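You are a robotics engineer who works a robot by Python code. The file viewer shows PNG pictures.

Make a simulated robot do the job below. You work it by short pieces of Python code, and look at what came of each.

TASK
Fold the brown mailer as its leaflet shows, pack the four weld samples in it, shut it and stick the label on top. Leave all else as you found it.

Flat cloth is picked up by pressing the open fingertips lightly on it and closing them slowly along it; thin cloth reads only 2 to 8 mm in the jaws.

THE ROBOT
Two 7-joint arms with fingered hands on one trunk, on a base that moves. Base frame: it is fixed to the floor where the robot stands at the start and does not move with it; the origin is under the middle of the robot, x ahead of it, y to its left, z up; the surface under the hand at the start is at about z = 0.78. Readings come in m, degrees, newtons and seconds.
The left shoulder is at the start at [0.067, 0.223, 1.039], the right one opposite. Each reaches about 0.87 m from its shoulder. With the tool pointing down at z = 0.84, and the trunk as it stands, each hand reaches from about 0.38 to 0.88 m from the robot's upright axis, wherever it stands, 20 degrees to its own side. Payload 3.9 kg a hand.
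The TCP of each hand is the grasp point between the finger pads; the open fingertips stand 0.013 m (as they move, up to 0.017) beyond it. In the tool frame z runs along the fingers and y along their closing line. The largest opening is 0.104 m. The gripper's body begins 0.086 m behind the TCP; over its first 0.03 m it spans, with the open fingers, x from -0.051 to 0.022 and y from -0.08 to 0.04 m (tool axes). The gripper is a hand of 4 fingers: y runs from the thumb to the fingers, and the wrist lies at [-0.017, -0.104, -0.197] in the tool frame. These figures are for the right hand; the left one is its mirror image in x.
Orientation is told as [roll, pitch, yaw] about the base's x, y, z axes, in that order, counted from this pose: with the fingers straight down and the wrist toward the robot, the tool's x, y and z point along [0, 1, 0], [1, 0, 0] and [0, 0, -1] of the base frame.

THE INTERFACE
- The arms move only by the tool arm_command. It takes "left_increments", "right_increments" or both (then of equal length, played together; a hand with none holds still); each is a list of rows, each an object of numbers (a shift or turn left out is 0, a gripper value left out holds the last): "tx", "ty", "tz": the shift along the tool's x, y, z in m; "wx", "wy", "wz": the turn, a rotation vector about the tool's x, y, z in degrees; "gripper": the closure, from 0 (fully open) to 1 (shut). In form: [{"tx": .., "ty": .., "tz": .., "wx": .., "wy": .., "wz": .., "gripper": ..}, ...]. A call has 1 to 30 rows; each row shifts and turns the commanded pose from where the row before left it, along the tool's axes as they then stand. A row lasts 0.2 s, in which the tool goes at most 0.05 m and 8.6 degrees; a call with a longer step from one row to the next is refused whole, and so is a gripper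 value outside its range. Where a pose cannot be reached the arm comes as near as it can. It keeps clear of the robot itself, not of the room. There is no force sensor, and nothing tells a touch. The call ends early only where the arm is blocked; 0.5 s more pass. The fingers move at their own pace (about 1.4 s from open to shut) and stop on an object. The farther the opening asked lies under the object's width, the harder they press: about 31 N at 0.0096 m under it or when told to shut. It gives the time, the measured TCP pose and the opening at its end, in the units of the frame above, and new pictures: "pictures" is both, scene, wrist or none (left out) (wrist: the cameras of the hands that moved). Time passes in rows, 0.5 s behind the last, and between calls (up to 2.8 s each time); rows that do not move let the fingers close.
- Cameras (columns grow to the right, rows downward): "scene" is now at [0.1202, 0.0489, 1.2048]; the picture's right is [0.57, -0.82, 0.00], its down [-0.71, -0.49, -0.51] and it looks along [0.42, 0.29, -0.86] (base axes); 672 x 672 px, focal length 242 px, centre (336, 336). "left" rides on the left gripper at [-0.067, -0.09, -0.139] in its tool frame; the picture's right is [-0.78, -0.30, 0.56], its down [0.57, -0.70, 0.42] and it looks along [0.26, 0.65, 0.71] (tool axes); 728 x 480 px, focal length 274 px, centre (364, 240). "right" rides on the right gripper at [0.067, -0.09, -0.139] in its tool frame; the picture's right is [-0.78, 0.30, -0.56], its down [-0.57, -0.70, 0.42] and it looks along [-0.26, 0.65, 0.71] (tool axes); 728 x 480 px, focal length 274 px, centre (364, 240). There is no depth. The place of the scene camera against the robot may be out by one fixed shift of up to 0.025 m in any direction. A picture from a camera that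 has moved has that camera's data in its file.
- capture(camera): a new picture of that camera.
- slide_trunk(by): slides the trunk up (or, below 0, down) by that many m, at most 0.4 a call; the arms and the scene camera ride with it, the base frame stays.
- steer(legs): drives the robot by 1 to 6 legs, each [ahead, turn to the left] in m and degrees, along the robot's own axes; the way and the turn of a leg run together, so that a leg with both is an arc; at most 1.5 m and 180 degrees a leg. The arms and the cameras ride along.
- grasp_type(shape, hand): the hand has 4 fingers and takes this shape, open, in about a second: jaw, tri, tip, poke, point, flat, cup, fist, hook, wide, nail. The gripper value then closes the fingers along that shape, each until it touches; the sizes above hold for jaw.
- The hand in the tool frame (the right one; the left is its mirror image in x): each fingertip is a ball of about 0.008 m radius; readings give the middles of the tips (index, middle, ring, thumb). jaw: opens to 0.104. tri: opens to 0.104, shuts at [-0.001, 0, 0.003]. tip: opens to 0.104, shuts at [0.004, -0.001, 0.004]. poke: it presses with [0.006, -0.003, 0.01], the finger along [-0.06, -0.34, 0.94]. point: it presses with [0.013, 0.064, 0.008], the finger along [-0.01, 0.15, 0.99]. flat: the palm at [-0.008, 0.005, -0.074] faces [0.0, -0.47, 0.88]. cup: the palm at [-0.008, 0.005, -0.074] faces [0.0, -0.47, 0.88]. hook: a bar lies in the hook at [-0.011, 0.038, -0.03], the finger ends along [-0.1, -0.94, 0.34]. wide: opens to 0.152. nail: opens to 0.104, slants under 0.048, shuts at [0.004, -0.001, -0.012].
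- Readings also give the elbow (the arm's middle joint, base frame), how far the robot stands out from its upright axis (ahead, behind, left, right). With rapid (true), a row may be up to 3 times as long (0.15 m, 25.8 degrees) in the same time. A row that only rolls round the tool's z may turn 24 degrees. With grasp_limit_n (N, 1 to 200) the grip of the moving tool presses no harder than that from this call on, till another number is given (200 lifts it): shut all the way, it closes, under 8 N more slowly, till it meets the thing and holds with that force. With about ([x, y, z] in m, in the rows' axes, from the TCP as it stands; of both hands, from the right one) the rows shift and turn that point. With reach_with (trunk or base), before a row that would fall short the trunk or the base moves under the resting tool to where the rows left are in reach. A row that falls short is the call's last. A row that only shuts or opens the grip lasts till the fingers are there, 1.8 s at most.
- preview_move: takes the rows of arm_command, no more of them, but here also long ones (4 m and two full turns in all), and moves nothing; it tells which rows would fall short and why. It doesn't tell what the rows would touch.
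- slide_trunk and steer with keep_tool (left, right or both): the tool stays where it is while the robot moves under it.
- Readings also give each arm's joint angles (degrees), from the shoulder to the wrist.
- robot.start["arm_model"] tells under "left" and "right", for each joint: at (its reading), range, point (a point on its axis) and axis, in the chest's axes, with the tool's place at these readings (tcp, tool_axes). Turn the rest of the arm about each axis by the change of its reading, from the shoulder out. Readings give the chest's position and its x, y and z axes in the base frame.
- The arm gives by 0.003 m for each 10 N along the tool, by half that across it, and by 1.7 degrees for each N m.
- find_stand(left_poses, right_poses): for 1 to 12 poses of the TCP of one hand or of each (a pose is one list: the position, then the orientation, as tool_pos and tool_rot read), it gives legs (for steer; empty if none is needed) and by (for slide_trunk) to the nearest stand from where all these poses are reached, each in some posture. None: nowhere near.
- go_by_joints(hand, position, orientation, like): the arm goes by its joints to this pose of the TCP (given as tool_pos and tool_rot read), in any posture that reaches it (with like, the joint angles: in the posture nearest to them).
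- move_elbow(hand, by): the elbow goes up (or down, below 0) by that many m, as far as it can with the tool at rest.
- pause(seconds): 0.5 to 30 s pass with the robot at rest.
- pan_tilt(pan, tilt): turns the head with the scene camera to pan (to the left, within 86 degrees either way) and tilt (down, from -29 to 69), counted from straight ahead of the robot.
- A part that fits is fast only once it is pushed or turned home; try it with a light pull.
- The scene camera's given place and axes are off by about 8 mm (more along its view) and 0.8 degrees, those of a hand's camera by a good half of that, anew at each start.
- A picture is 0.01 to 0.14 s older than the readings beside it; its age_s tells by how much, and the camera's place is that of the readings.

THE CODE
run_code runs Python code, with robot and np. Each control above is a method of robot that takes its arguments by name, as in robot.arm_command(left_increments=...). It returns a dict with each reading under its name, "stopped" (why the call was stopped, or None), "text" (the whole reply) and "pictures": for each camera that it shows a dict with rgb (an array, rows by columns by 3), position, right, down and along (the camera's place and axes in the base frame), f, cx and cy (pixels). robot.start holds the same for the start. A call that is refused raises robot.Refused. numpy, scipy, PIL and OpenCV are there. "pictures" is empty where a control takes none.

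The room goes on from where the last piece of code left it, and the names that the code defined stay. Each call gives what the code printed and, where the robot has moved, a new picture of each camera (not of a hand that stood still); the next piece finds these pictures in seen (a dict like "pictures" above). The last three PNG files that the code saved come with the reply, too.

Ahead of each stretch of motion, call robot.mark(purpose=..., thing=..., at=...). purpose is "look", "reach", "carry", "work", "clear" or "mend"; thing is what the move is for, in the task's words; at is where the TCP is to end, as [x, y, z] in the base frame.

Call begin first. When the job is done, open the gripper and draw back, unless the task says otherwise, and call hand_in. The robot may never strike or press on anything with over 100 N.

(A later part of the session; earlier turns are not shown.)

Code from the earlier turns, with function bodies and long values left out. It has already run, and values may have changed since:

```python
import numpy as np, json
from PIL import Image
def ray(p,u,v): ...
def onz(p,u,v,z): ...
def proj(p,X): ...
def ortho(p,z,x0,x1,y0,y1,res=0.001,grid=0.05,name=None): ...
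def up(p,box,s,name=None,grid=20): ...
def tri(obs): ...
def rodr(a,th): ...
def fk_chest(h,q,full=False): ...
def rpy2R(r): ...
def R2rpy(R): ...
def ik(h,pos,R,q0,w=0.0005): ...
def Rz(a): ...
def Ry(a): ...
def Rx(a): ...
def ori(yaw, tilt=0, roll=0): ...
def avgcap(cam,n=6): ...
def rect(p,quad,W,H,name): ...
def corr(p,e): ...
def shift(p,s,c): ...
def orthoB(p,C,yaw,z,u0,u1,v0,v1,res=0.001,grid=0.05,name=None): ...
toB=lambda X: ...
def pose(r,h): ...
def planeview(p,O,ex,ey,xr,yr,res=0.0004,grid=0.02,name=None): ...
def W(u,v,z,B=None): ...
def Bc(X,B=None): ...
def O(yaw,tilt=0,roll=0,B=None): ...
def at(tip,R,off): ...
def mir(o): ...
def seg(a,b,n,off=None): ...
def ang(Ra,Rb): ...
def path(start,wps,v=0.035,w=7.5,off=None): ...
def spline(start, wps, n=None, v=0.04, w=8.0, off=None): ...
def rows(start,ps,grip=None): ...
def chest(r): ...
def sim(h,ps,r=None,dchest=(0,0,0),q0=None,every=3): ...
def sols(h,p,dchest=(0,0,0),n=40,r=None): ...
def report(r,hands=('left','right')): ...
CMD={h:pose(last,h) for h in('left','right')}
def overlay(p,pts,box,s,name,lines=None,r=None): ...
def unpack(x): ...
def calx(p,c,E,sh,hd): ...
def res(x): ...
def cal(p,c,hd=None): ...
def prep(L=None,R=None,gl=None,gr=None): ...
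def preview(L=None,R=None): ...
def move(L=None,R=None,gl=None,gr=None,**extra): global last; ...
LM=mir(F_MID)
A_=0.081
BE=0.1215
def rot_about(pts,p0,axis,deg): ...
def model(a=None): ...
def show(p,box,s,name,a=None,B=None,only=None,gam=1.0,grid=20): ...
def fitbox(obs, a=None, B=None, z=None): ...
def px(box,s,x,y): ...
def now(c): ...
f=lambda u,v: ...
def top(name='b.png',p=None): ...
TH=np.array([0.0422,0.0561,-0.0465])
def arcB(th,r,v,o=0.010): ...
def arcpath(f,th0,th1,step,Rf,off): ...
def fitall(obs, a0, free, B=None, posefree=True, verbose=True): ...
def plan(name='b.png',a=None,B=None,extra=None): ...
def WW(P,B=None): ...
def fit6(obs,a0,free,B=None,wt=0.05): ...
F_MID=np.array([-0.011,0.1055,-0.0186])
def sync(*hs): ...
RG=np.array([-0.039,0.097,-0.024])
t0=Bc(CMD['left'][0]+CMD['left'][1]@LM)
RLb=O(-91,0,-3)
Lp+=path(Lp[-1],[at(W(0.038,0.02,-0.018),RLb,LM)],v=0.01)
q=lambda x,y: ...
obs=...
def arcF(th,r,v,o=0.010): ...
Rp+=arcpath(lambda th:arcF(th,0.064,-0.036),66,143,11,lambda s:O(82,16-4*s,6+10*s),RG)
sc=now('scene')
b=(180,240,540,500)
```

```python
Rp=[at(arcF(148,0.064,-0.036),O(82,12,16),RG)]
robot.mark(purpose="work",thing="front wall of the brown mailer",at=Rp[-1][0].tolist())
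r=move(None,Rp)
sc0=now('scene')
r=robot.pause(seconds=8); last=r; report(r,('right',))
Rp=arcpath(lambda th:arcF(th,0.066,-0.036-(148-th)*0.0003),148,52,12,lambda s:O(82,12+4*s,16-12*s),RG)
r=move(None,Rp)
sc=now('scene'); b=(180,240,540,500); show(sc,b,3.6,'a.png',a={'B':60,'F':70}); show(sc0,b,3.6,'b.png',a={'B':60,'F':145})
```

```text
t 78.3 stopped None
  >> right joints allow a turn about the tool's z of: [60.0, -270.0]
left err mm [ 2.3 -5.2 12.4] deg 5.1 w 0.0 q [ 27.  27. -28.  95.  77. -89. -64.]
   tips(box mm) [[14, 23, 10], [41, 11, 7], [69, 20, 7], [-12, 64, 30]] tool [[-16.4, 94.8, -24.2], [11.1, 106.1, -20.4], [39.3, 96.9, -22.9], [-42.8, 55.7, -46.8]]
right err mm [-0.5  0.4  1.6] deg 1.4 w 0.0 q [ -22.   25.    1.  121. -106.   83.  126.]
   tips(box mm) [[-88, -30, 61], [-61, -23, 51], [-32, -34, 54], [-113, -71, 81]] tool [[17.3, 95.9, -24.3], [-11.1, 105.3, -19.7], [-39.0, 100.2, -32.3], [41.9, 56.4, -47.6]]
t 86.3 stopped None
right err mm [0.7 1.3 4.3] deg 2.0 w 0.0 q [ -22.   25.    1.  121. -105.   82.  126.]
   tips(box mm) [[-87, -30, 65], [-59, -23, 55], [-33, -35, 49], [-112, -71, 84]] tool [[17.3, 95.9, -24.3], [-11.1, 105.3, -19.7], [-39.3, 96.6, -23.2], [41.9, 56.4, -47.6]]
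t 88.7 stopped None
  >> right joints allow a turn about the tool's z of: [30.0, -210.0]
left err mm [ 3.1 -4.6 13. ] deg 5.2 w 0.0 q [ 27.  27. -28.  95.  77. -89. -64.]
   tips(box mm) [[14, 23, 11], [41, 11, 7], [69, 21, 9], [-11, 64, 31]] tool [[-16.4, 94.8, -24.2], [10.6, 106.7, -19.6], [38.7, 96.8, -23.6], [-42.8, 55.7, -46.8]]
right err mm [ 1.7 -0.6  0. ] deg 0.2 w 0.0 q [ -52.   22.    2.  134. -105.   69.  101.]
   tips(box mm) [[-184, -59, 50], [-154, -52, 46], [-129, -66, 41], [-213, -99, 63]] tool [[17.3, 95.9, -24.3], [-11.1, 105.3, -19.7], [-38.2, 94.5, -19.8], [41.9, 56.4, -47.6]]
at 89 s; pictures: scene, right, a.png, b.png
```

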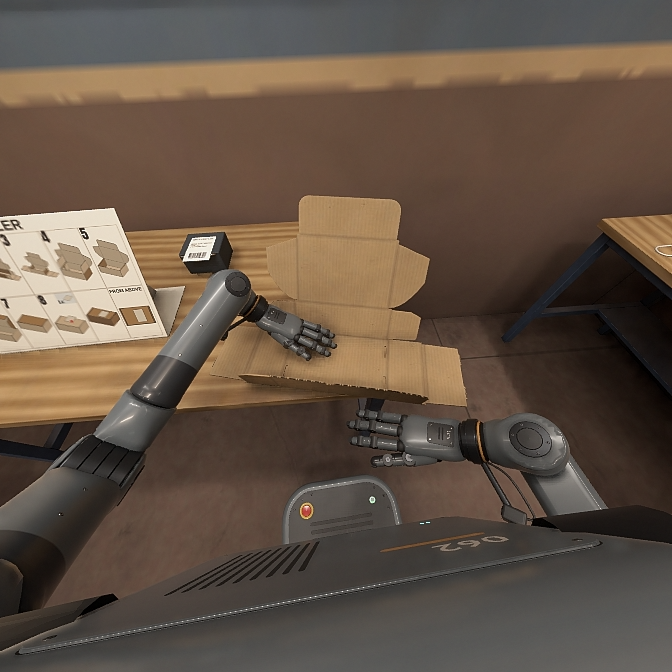

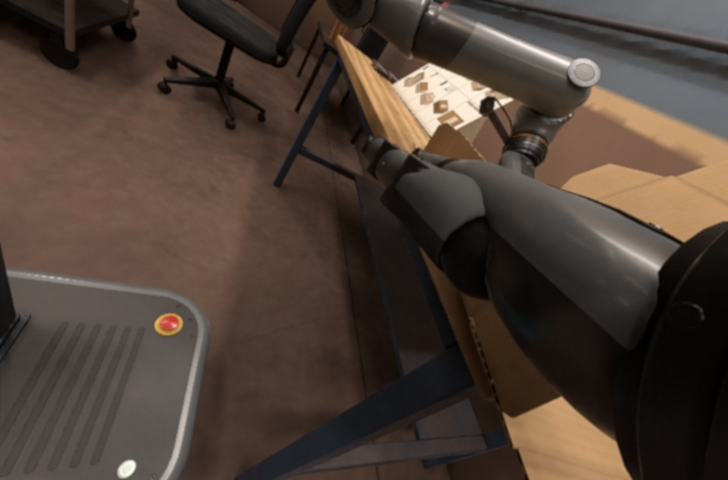

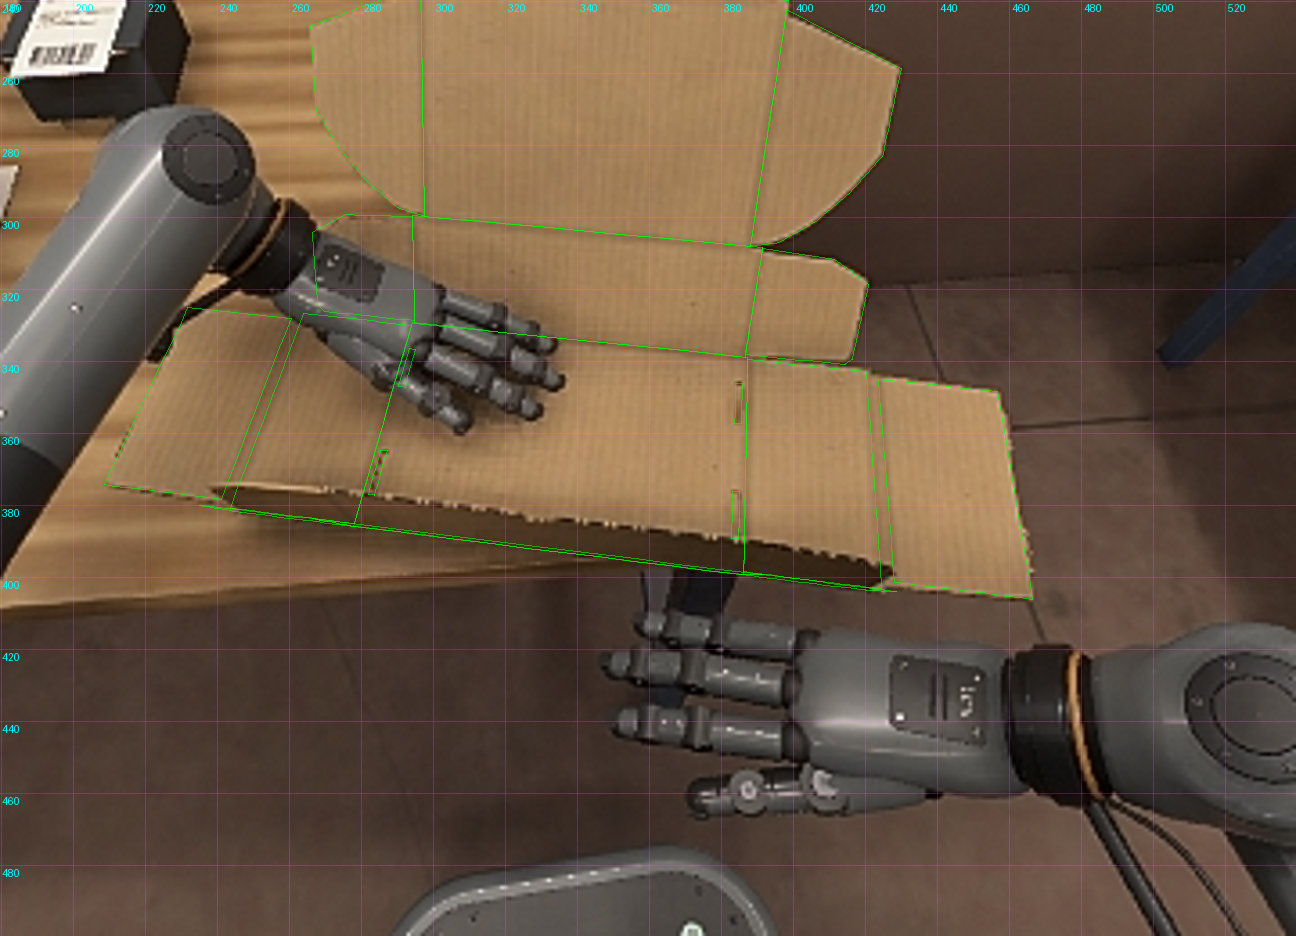

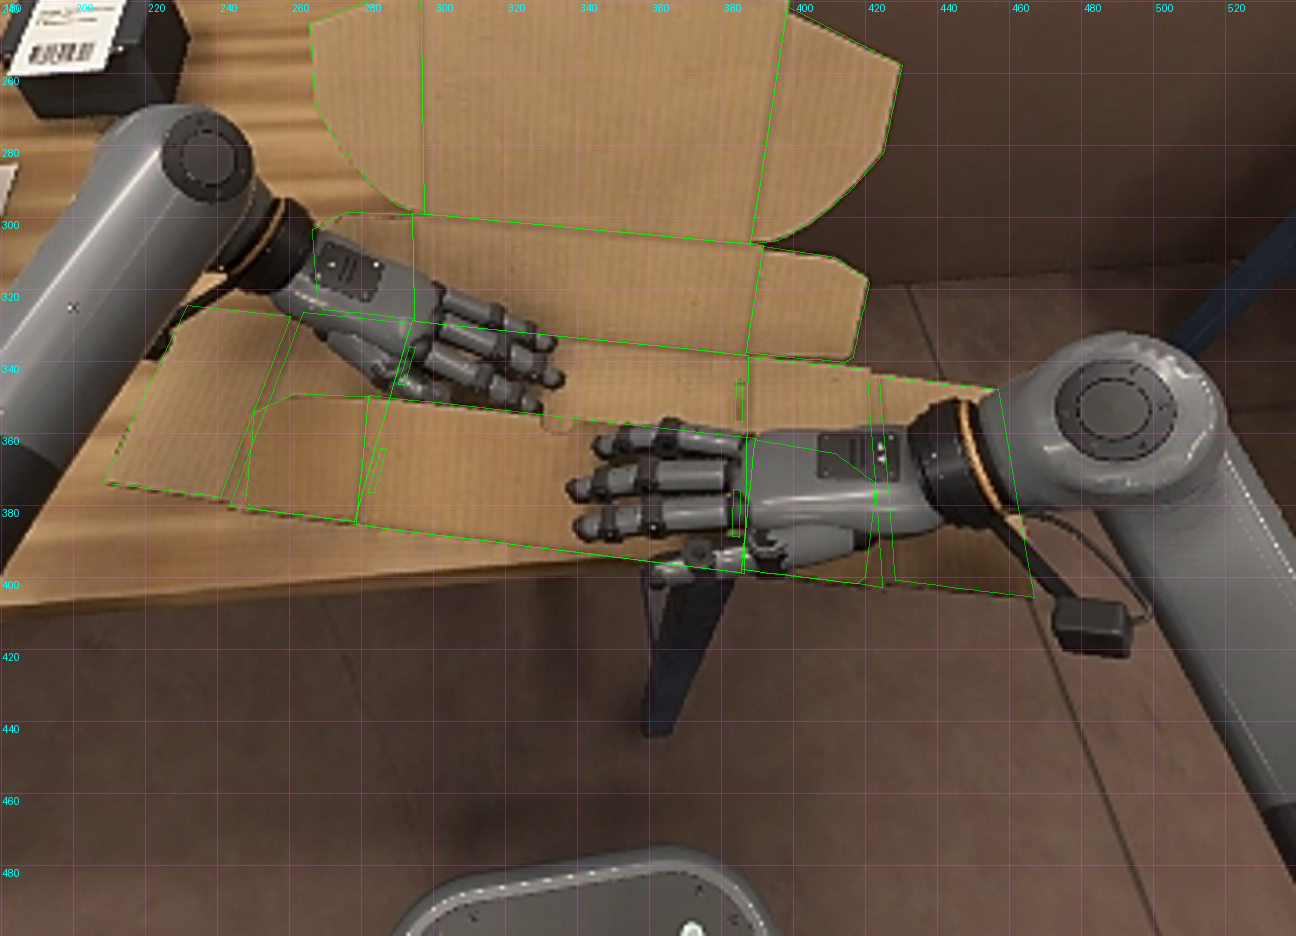

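```python
q=lambda x,y:px(b,3.6,x,y); pl=now('left')
obs=[(sc,q(1032,599),'IR',1),(sc,q(999,392),'IR',2),(sc,q(104,484),'IL',1),(sc,q(211,486),'eFL',3),(sc,q(894,571),'eFR',3),(sc,q(870,554),'eFR',4),
(sc,q(901,69),'dR',5),(sc,q(310,27),'dL',5),(sc,q(868,283),'eBR',3),(sc,q(737,402),'sRB',None),(sc,q(378,473),'sLF',None)]
_,A=fitall(obs,{'B':58,'lid':5,'F':85},['B','F','eFL','eFR'])
show(pl,(0,0,728,480),1.8,'a.png',a=A,gam=0.8,grid=0)
```

```text
box in B0 [-0.0774 -0.0919  0.    ] -16.01 {'B': np.float64(57.2), 'F': np.float64(83.7), 'eFL': np.float64(-1.8), 'eFR': np.float64(-3.4)} res [ 0.9 -0.3 -0.1 -0.4  0.4  0.8 -0.9 -0.3  1.4 -0.2 -3.3  0.1  0.3 -0.1
  0.2  0.1  0.3 -0.2  0.9  0.3  0.5  0.1]
at 89 s; pictures: a.png
```

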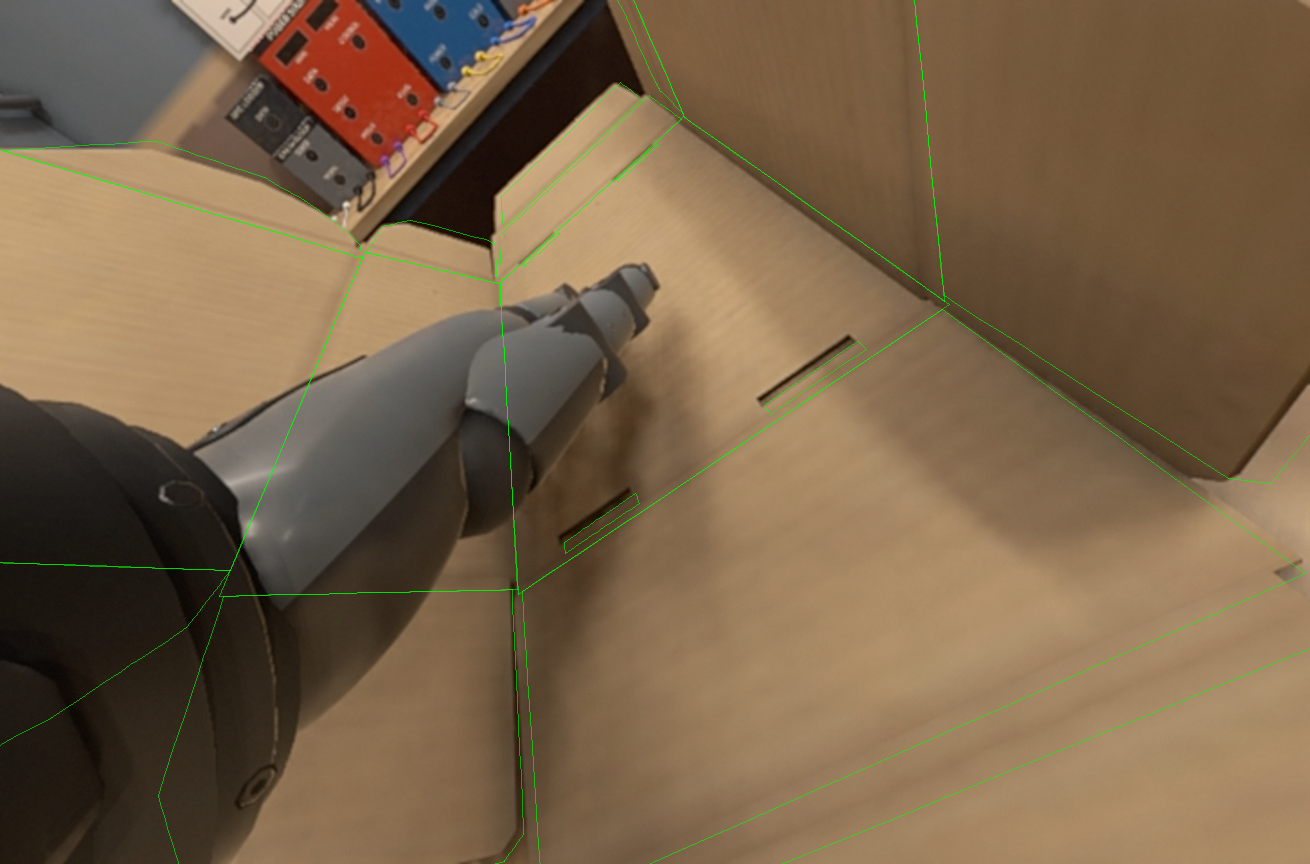

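```python
ANG={'B':57,'lid':5,'F':84}
def caps_flat():
    Cc=[]
    mcp=[np.array(x) for x in([.012,.022,-.066],[-.011,.024,-.066],[-.034,.02,-.068])]
    for n,t,m in zip(('idx','mid','ring'),(np.array([.0168,.095,-.0235]),F_MID,RG),mcp):
        Cc.append((n,t,m,.008,.0105)); Cc.append(('palm',m,np.array([m[0]*.6-.006,-.052,-.113]),.012,.017))
    Cc.append(('th',TH,np.array([.034,.005,-.07]),.008,.012)); Cc.append(('thenar',np.array([.034,.005,-.07]),np.array([.010,-.035,-.095]),.012,.017))
    Cc.append(('flange',np.array([-.017,-.066,-.146]),np.array([-.017,-.104,-.197]),.032,.048)); Cc.append(('cam',np.array([.067,-.09,-.139]),np.array([.075,-.10,-.152]),.016,.016))
    return Cc
def spheres(caps,h='right'):
    P=[];Rr=[];N=[]
    for n,a,b_,r0,r1 in caps:
        k=max(2,int(np.linalg.norm(np.array(a)-b_)/0.006))
        for s in np.linspace(0,1,k): P.append(np.array(a)*(1-s)+s*np.array(b_)); Rr.append(r0+(r1-r0)*s); N.append(n)
    P=np.array(P)
    if h=='left': P=P*[-1,1,1]
    return P,np.array(Rr),np.array(N)
def polydist(X,P):
    n=np.cross(P[1]-P[0],P[-1]-P[0]); n/=np.linalg.norm(n); d=(X-P[0])@n; Xp=X-np.outer(d,n)
    ins=np.ones(len(X),bool); de=np.full(len(X),9.)
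    for i in range(len(P)):
        a,b_=P[i],P[(i+1)%len(P)]; e=b_-a
        ins&=(np.cross(e,Xp-a)@n)>=0
        t=np.clip((X-a)@e/(e@e),0,1); de=np.minimum(de,np.linalg.norm(X-a-np.outer(t,e),axis=1))
    return np.where(ins,np.abs(d),de)
def clear(p,sp,a,panels=None,B=None):
    X=Bc(p[0]+sp[0]@p[1].T,B); M=model(a); out={}
    for k in panels or [k for k in M if k[0]!='s']:
        d=polydist(X,M[k])-sp[1]-0.001; i=d.argmin(); out[k]=(d[i],sp[2][i])
    return out
def simfold(ps,sp,a,key,panels=None,thr=0.008,B=None):
    a=dict(a); a.setdefault(key,0); panels=panels or [key]; prev=ps[0]
    for i,p in enumerate(ps):
        who=''
        for pp in seg(prev,p,6):
            while a[key]<200:
                c=clear(pp,sp,a,panels,B); d,w=min(c.values(),key=lambda t:t[0])
                if d>=0: break
                a[key]+=1; who=w
        prev=p; c=clear(p,sp,a,None,B)
        print(i,key,a[key],who,{k:(int(d*1000),str(w)) for k,(d,w) in c.items() if d<thr and k not in panels})
    return a
SPR=spheres(caps_flat()); SPL=spheres(caps_flat(),'left')
IX=np.array([.0168,.095,-.0235])
def earF(phi,r,z,sv=-1,o=0.009,u0=-0.085):
    t=np.radians(phi); return W(u0+r*np.sin(t)-o*np.cos(t),sv*(BE+r*np.cos(t)+o*np.sin(t)),z)
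sync('right')
wp=[at(W(-0.112,-0.15,0.036),O(86,10,0),RG),at(earF(0,0.056,0.034),O(86,6,0),RG),at(earF(35,0.058,0.034),O(88,4,0),RG),at(earF(68,0.060,0.034),O(92,4,0),RG),at(earF(98,0.058,0.034),O(98,4,0),F_MID),at(earF(122,0.050,0.036),O(104,4,0),IX),at(earF(141,0.058,0.036),O(106,4,0),IX)]
Rp=spline(CMD['right'],wp,v=0.018,off=F_MID)
simfold(Rp,SPR,ANG,'eFR'); preview(None,Rp)
```

```text
0 eFR 0  {}
1 eFR 0  {}
2 eFR 0  {}
3 eFR 0  {}
4 eFR 0  {}
5 eFR 0  {}
6 eFR 0  {}
7 eFR 5 ring {}
8 eFR 21 ring {}
9 eFR 36 ring {}
10 eFR 51 ring {}
11 eFR 66 ring {}
12 eFR 78 mid {}
13 eFR 89 mid {}
14 eFR 98 mid {}
15 eFR 108 mid {}
16 eFR 117 mid {}
17 eFR 127 idx {}
18 eFR 142 idx {}
rows 19 every row is in reach
right fingertips at the last pose, as now bent (base frame): [[0.254, 0.005, 0.817], [0.279, 0.022, 0.814], [0.308, 0.019, 0.813], [0.242, -0.042, 0.837]]
at 89 s; pictures: scene
```

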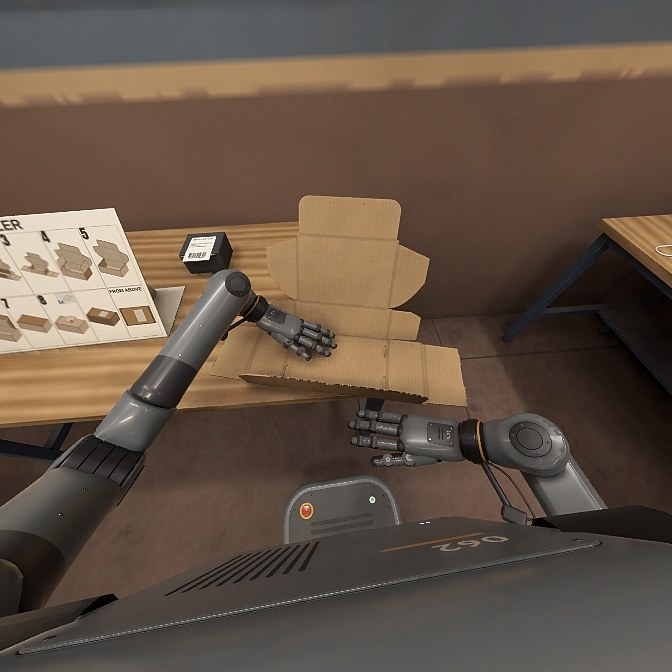

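```python
Rp=spline(CMD['right'],wp[:2],v=0.03,off=F_MID)
Rp+=spline(Rp[-1],wp[2:],v=0.018,off=F_MID)
robot.mark(purpose="work",thing="right front ear of the brown mailer",at=Rp[-1][0].tolist())
r=move(None,Rp)
sc=now('scene'); b=(220,260,520,460); show(sc,b,4.2,'a.png',a=dict(ANG,eFR=140))
pl=now('left'); show(pl,(200,0,728,240),2.4,'b.png',a=dict(ANG,eFR=140),gam=0.7,grid=0,only=['F','eFR','base'])
```

```text
t 92.4 stopped None
  >> right joints allow a turn about the tool's z of: [90.0, -300.0]
left err mm [ 3.2 -4.7 13.1] deg 5.3 w 0.0 q [ 27.  27. -28.  95.  77. -90. -64.]
   tips(box mm) [[14, 23, 11], [42, 12, 6], [69, 21, 9], [-11, 64, 31]] tool [[-16.4, 94.8, -24.2], [11.2, 105.7, -19.2], [38.7, 96.8, -23.6], [-42.8, 55.7, -46.8]]
right err mm [ 0.2  1.3 -0.2] deg 0.2 w 0.0 q [  -3.   40.   -3.  106. -100.   88.  103.]
   tips(box mm) [[-43, -81, 36], [-19, -62, 32], [12, -64, 36], [-54, -126, 57]] tool [[17.8, 95.4, -23.4], [-10.1, 106.2, -18.7], [-39.5, 96.7, -23.7], [41.9, 56.4, -47.6]]
at 92 s; pictures: scene, right, a.png, b.png
```

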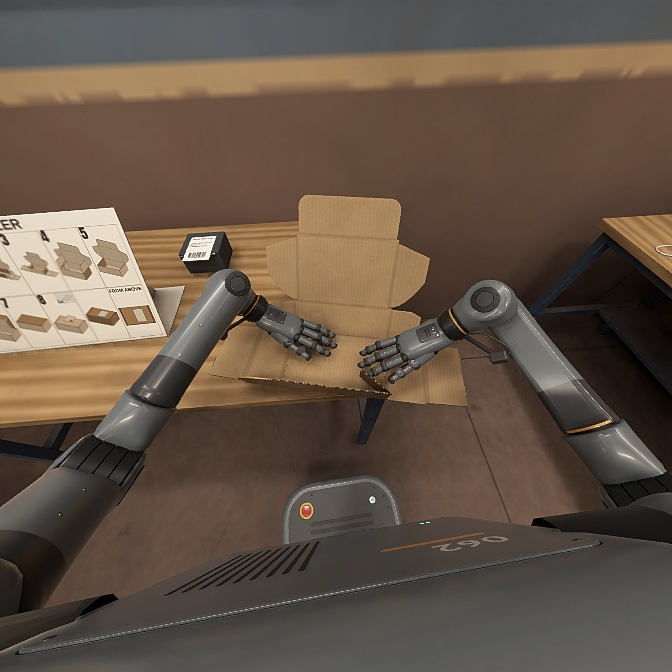

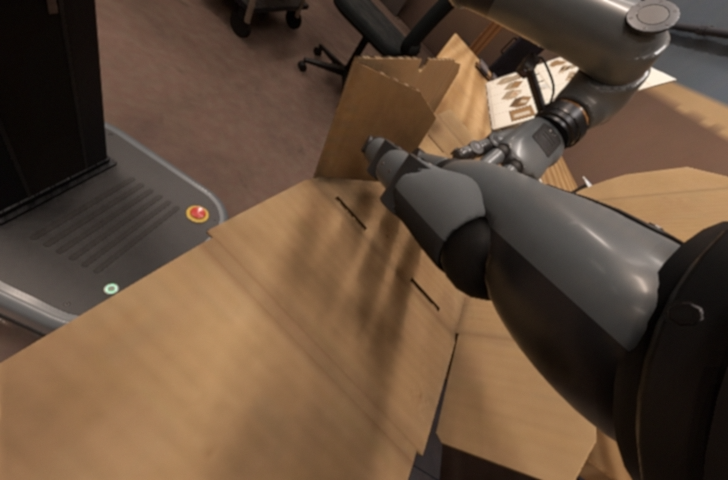

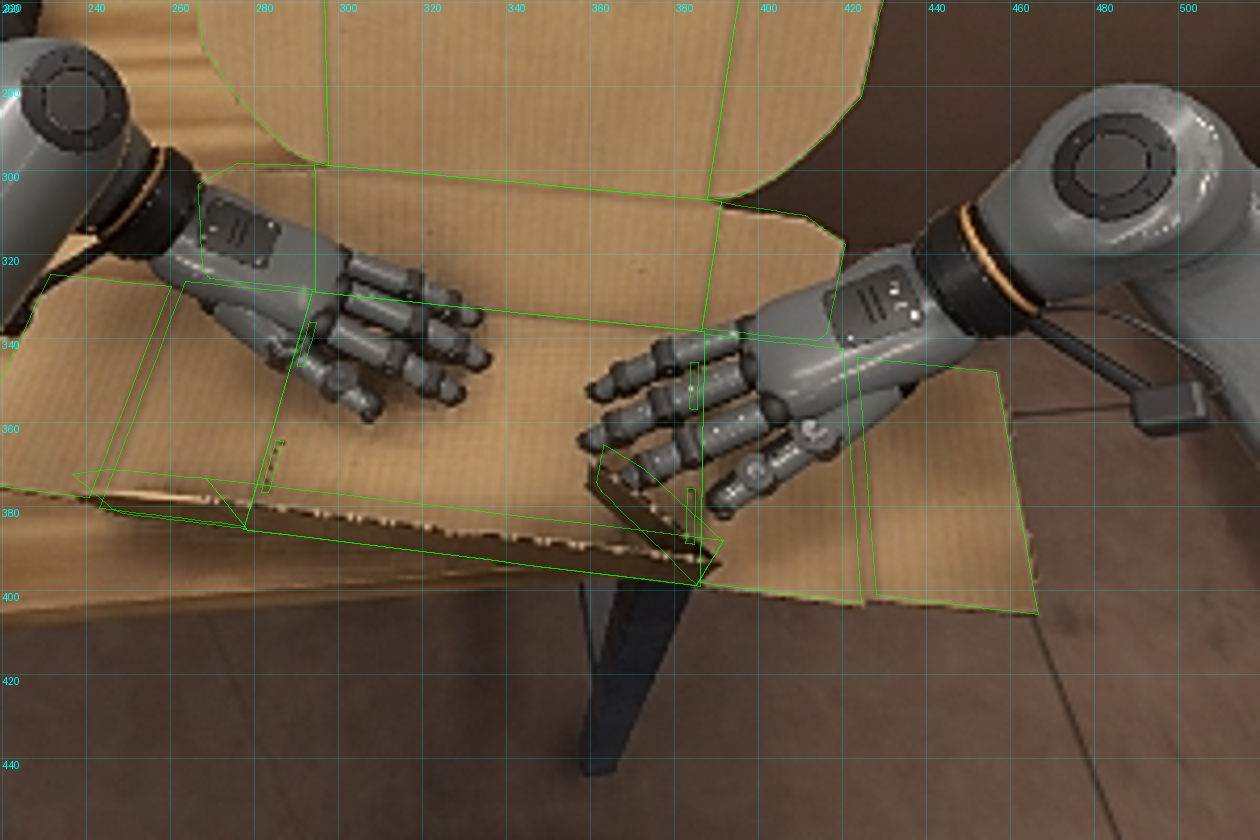

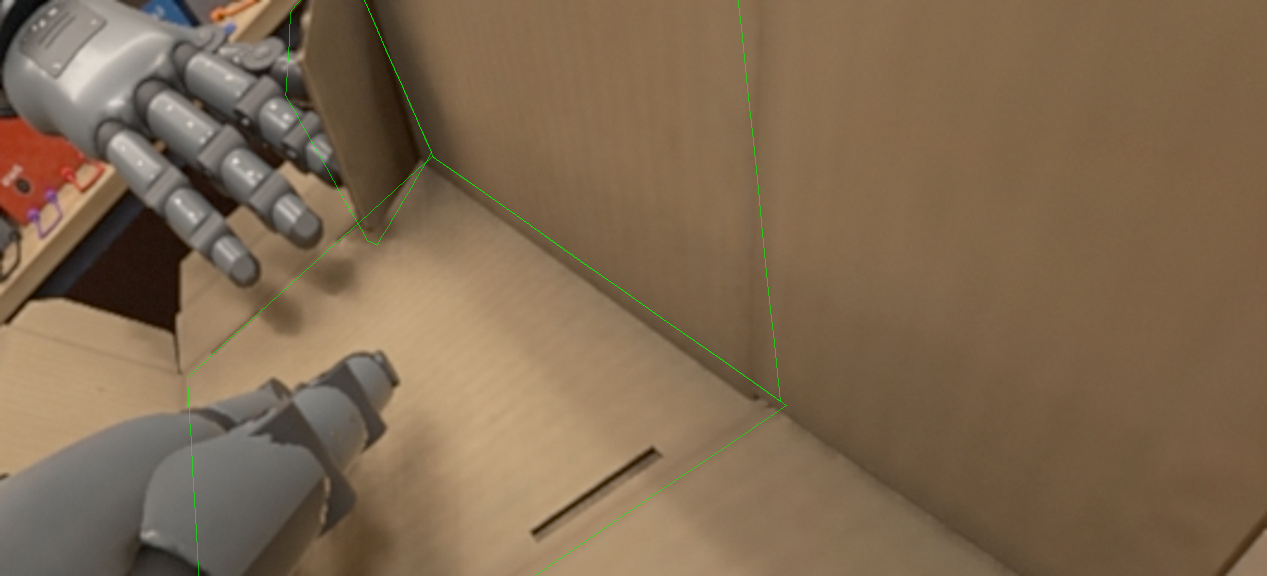

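```python
def earB(phi,r,z,sv=-1,o=0.009,u0=0.083):
    t=np.radians(phi); return W(u0-r*np.sin(t)+o*np.cos(t),sv*(BE+r*np.cos(t)+o*np.sin(t)),z)
wpa=[at(W(0.0,-0.13,0.04),O(100,5,0),F_MID),at(W(0.05,-0.212,0.05),O(96,8,0),F_MID),at(W(0.165,-0.218,0.046),O(94,10,0),F_MID),at(W(0.148,-0.178,0.046),O(94,10,0),IX)]
wpb=[at(earB(5,0.056,0.052),O(96,8,0),IX),at(earB(40,0.058,0.052),O(94,8,0),IX),at(earB(72,0.055,0.052),O(90,8,0),F_MID),at(earB(108,0.040,0.054),O(86,8,0),RG)]
Ra=spline(CMD['right'],wpa,v=0.035,off=F_MID); Rb=spline(Ra[-1],wpb,v=0.018,off=F_MID)
simfold(Ra,SPR,dict(ANG,eFR=84),'eBR')
print('--- wall 90'); simfold(Rb,SPR,dict(ANG,eFR=84,B=90),'eBR')
print('--- wall 70'); simfold(Rb[2:],SPR,dict(ANG,eFR=84,B=70),'eBR')
preview(None,Ra+Rb)
```

```text
0 eBR 0  {'eFR': (-7, 'idx')}
1 eBR 0  {'eFR': (1, 'mid')}
2 eBR 0  {}
3 eBR 0  {}
4 eBR 0  {}
5 eBR 0  {}
6 eBR 0  {}
7 eBR 0  {}
8 eBR 0  {}
9 eBR 0  {}
--- wall 90
0 eBR 0  {}
1 eBR 0  {}
2 eBR 0  {}
3 eBR 10 idx {}
4 eBR 26 idx {}
5 eBR 41 idx {}
6 eBR 53 idx {}
7 eBR 62 idx {}
8 eBR 71 mid {}
9 eBR 84 mid {}
10 eBR 98 mid {'eFR': (-5, 'idx')}
11 eBR 111 mid {'eFR': (-7, 'idx')}
--- wall 70
0 eBR 12 idx {}
1 eBR 27 idx {}
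2 eBR 40 idx {}
3 eBR 51 idx {}
4 eBR 60 idx {}
5 eBR 67 mid {}
6 eBR 75 mid {}
7 eBR 86 mid {}
8 eBR 97 mid {'eFR': (-5, 'idx')}
9 eBR 106 mid {'eFR': (-7, 'idx')}
rows 22 every row is in reach
right fingertips at the last pose, as now bent (base frame): [[0.283, -0.029, 0.834], [0.312, -0.019, 0.831], [0.339, -0.03, 0.835], [0.256, -0.069, 0.852]]
at 92 s; pictures: scene
```

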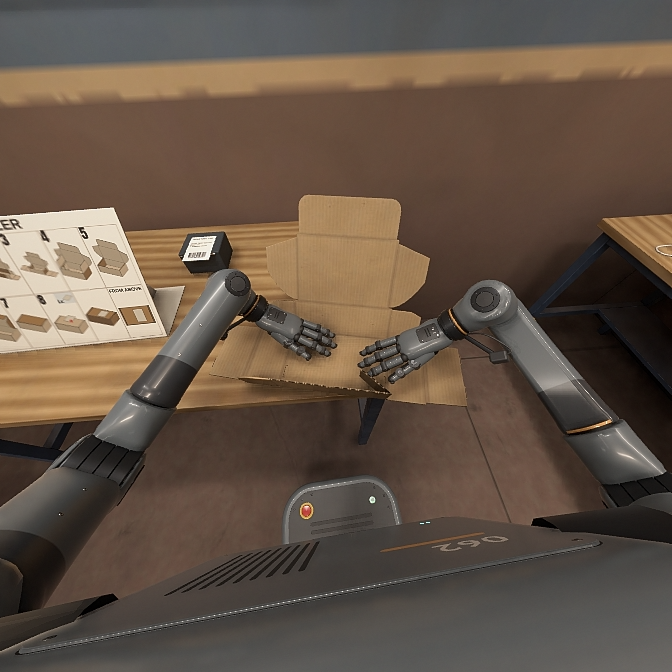

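```python
robot.mark(purpose="reach",thing="right back ear of the brown mailer",at=Ra[-1][0].tolist())
r=move(None,Ra)
sc0=now('scene'); b=(220,260,520,460); show(sc0,b,4.2,'a.png',a=dict(ANG,eFR=84))
robot.mark(purpose="work",thing="right back ear of the brown mailer",at=Rb[-1][0].tolist())
r=move(None,Rb)
sc=now('scene'); b2=(220,180,520,430); show(sc,b2,4.2,'b.png',a=dict(ANG,eFR=95,B=75,eBR=108))
pl=now('left'); show(pl,(100,0,628,240),2.4,'c.png',a=dict(ANG,eFR=95,B=75,eBR=108),gam=0.7,grid=0,only=['F','eFR','base','B','eBR'])
```

```text
t 95.0 stopped None
  >> right joints allow a turn about the tool's z of: [90.0, -270.0]
left err mm [ 3.2 -4.6 13.1] deg 5.2 w 0.0 q [ 27.  27. -28.  95.  77. -90. -64.]
   tips(box mm) [[14, 23, 11], [42, 12, 6], [69, 21, 9], [-11, 64, 31]] tool [[-16.4, 94.8, -24.2], [11.2, 105.7, -19.2], [38.7, 96.8, -23.6], [-42.8, 55.7, -46.8]]
right err mm [2.  0.3 0.6] deg 0.3 w 0.0 q [ 17.  43.   2.  64. -92.  91.  87.]
   tips(box mm) [[148, -176, 47], [176, -164, 44], [206, -172, 47], [128, -222, 63]] tool [[17.8, 96.8, -24.0], [-10.1, 106.2, -18.7], [-39.5, 96.7, -23.7], [41.9, 56.4, -47.6]]
t 97.9 stopped None
  >> right joints allow a turn about the tool's z of: [80.0, -310.0]
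left err mm [ 3.2 -4.7 13.2] deg 5.3 w 0.0 q [ 27.  27. -28.  95.  77. -90. -64.]
   tips(box mm) [[14, 23, 11], [42, 12, 6], [69, 21, 9], [-11, 64, 31]] tool [[-16.4, 94.8, -24.2], [11.2, 105.7, -19.2], [38.7, 96.8, -23.6], [-42.8, 55.7, -46.8]]
right err mm [0.4 1.5 0.1] deg 0.2 w 0.0959 q [-17.  39.   8. 113. -98.  79. 111.]
   tips(box mm) [[-13, -114, 54], [14, -104, 50], [43, -117, 54], [-41, -154, 72]] tool [[16.7, 95.2, -24.3], [-10.1, 106.2, -18.7], [-39.5, 96.7, -23.7], [41.9, 56.4, -47.6]]
at 98 s; pictures: scene, right, a.png, b.png, c.png
```

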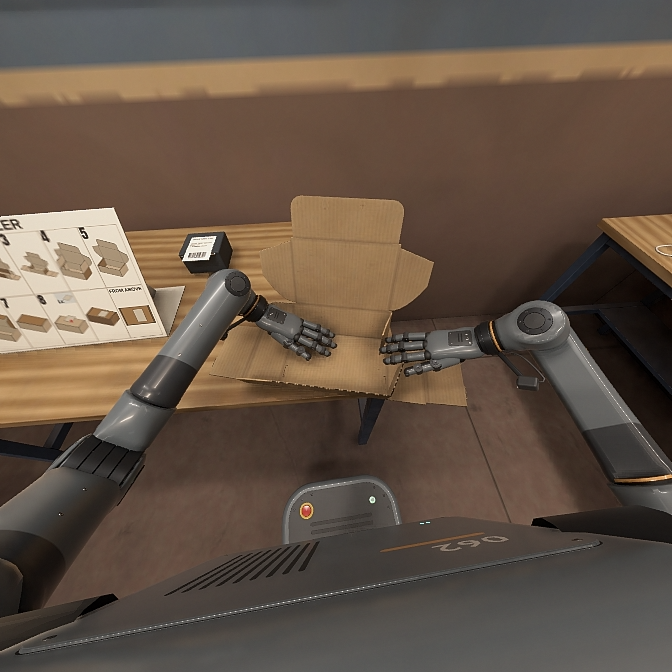

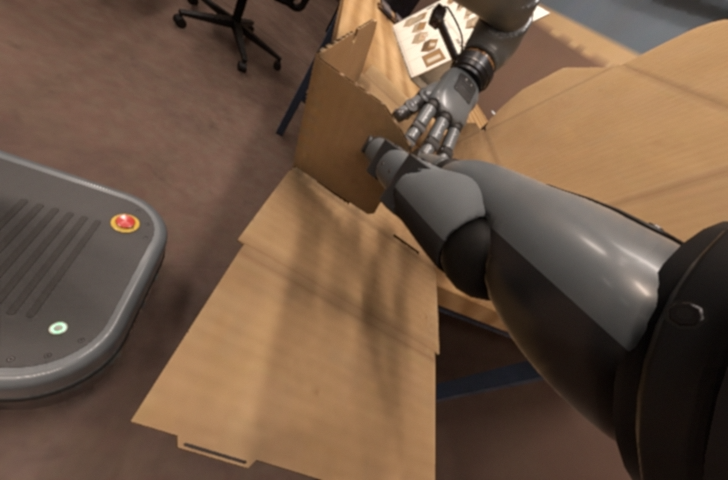

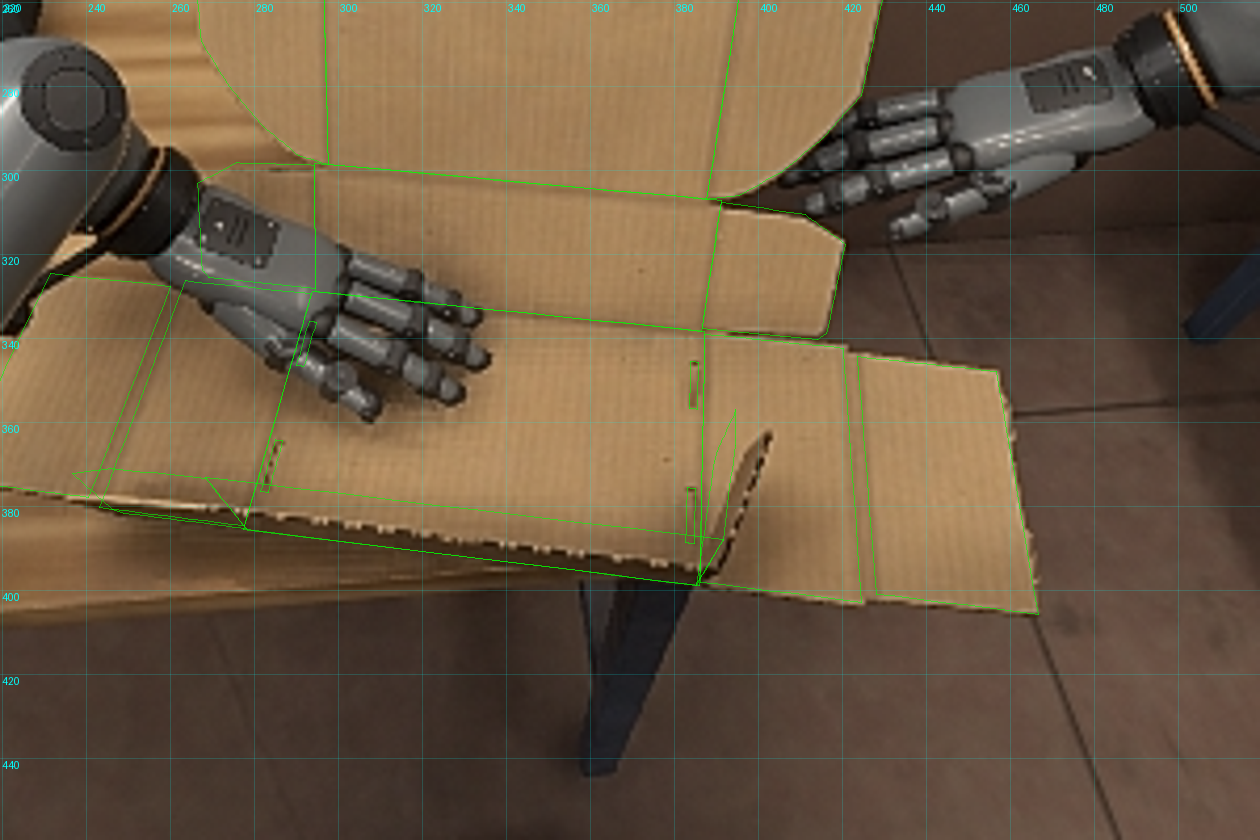

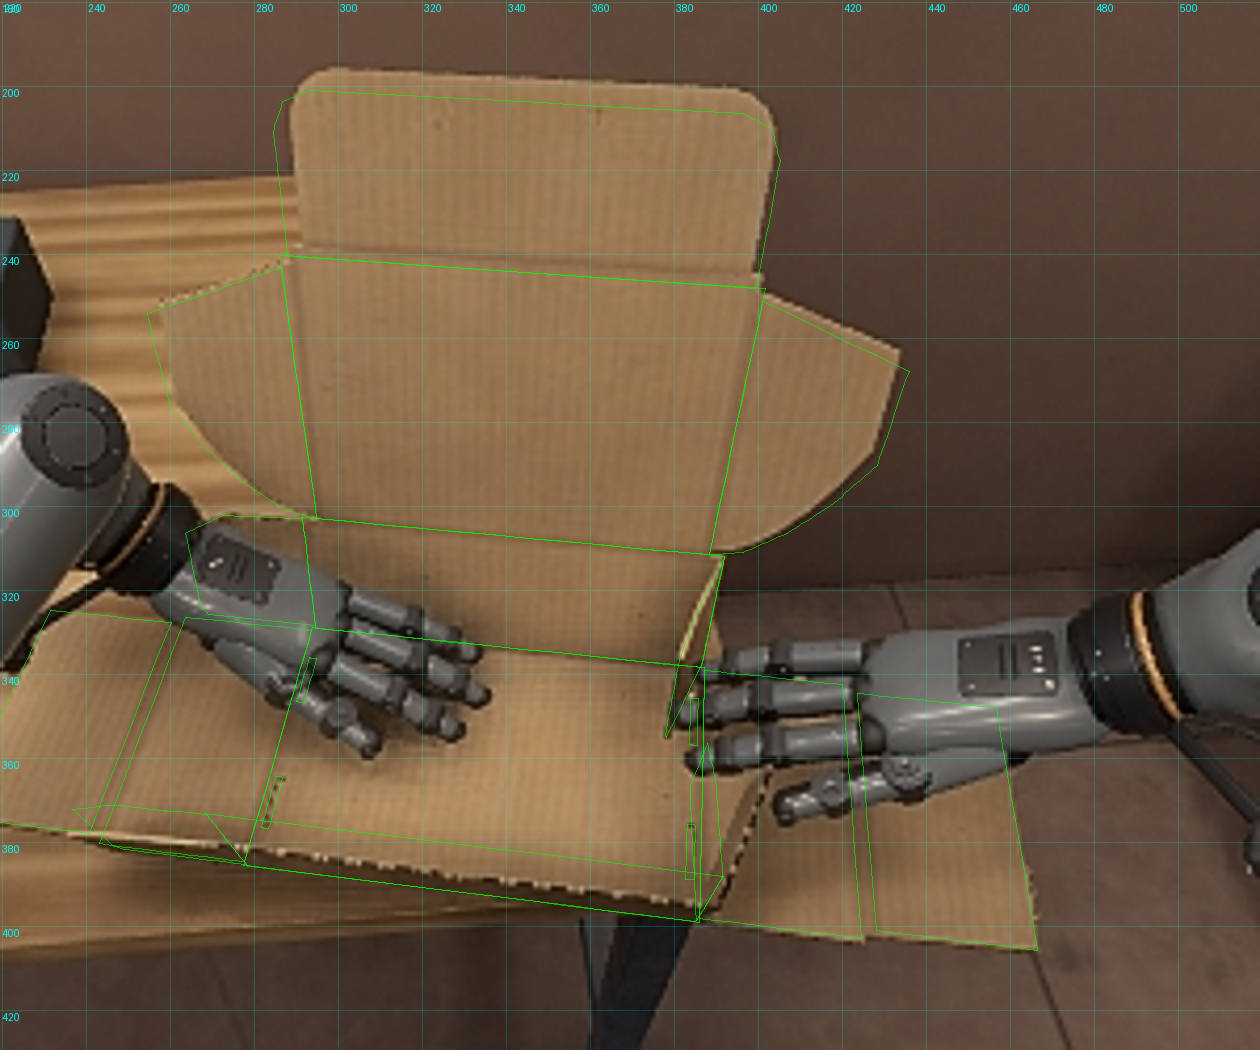

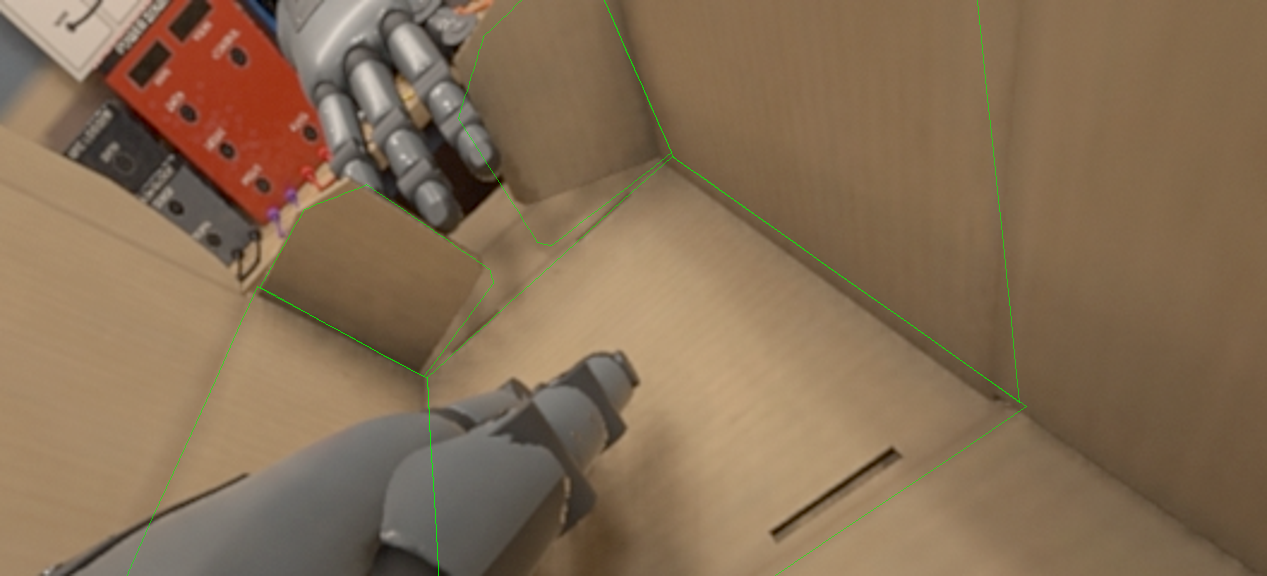

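```python
pl0=now('left'); pr0=now('right'); sA=now('scene')
r=robot.pause(seconds=10); last=r
pl1=now('left'); pr1=now('right'); sB=now('scene')
def diffim(p0,p1,box,s,name):
    a=np.array(up(p0,box,s,None,grid=0).convert('L')); c=np.array(up(p1,box,s,None,grid=0).convert('L'))
    Image.fromarray(np.stack([a,c,c],-1)).save(name)
diffim(pr0,pr1,(200,0,600,260),3,'a.png')
diffim(pl0,pl1,(150,0,728,300),2.2,'b.png')
show(pr1,(220,0,520,260),4,'c.png',a=dict(ANG,F=74,eFR=70,B=73,eBR=108),gam=0.7,only=['F','eFR','base','SR'])
```

```text
at 109 s; pictures: scene, a.png, b.png, c.png
```

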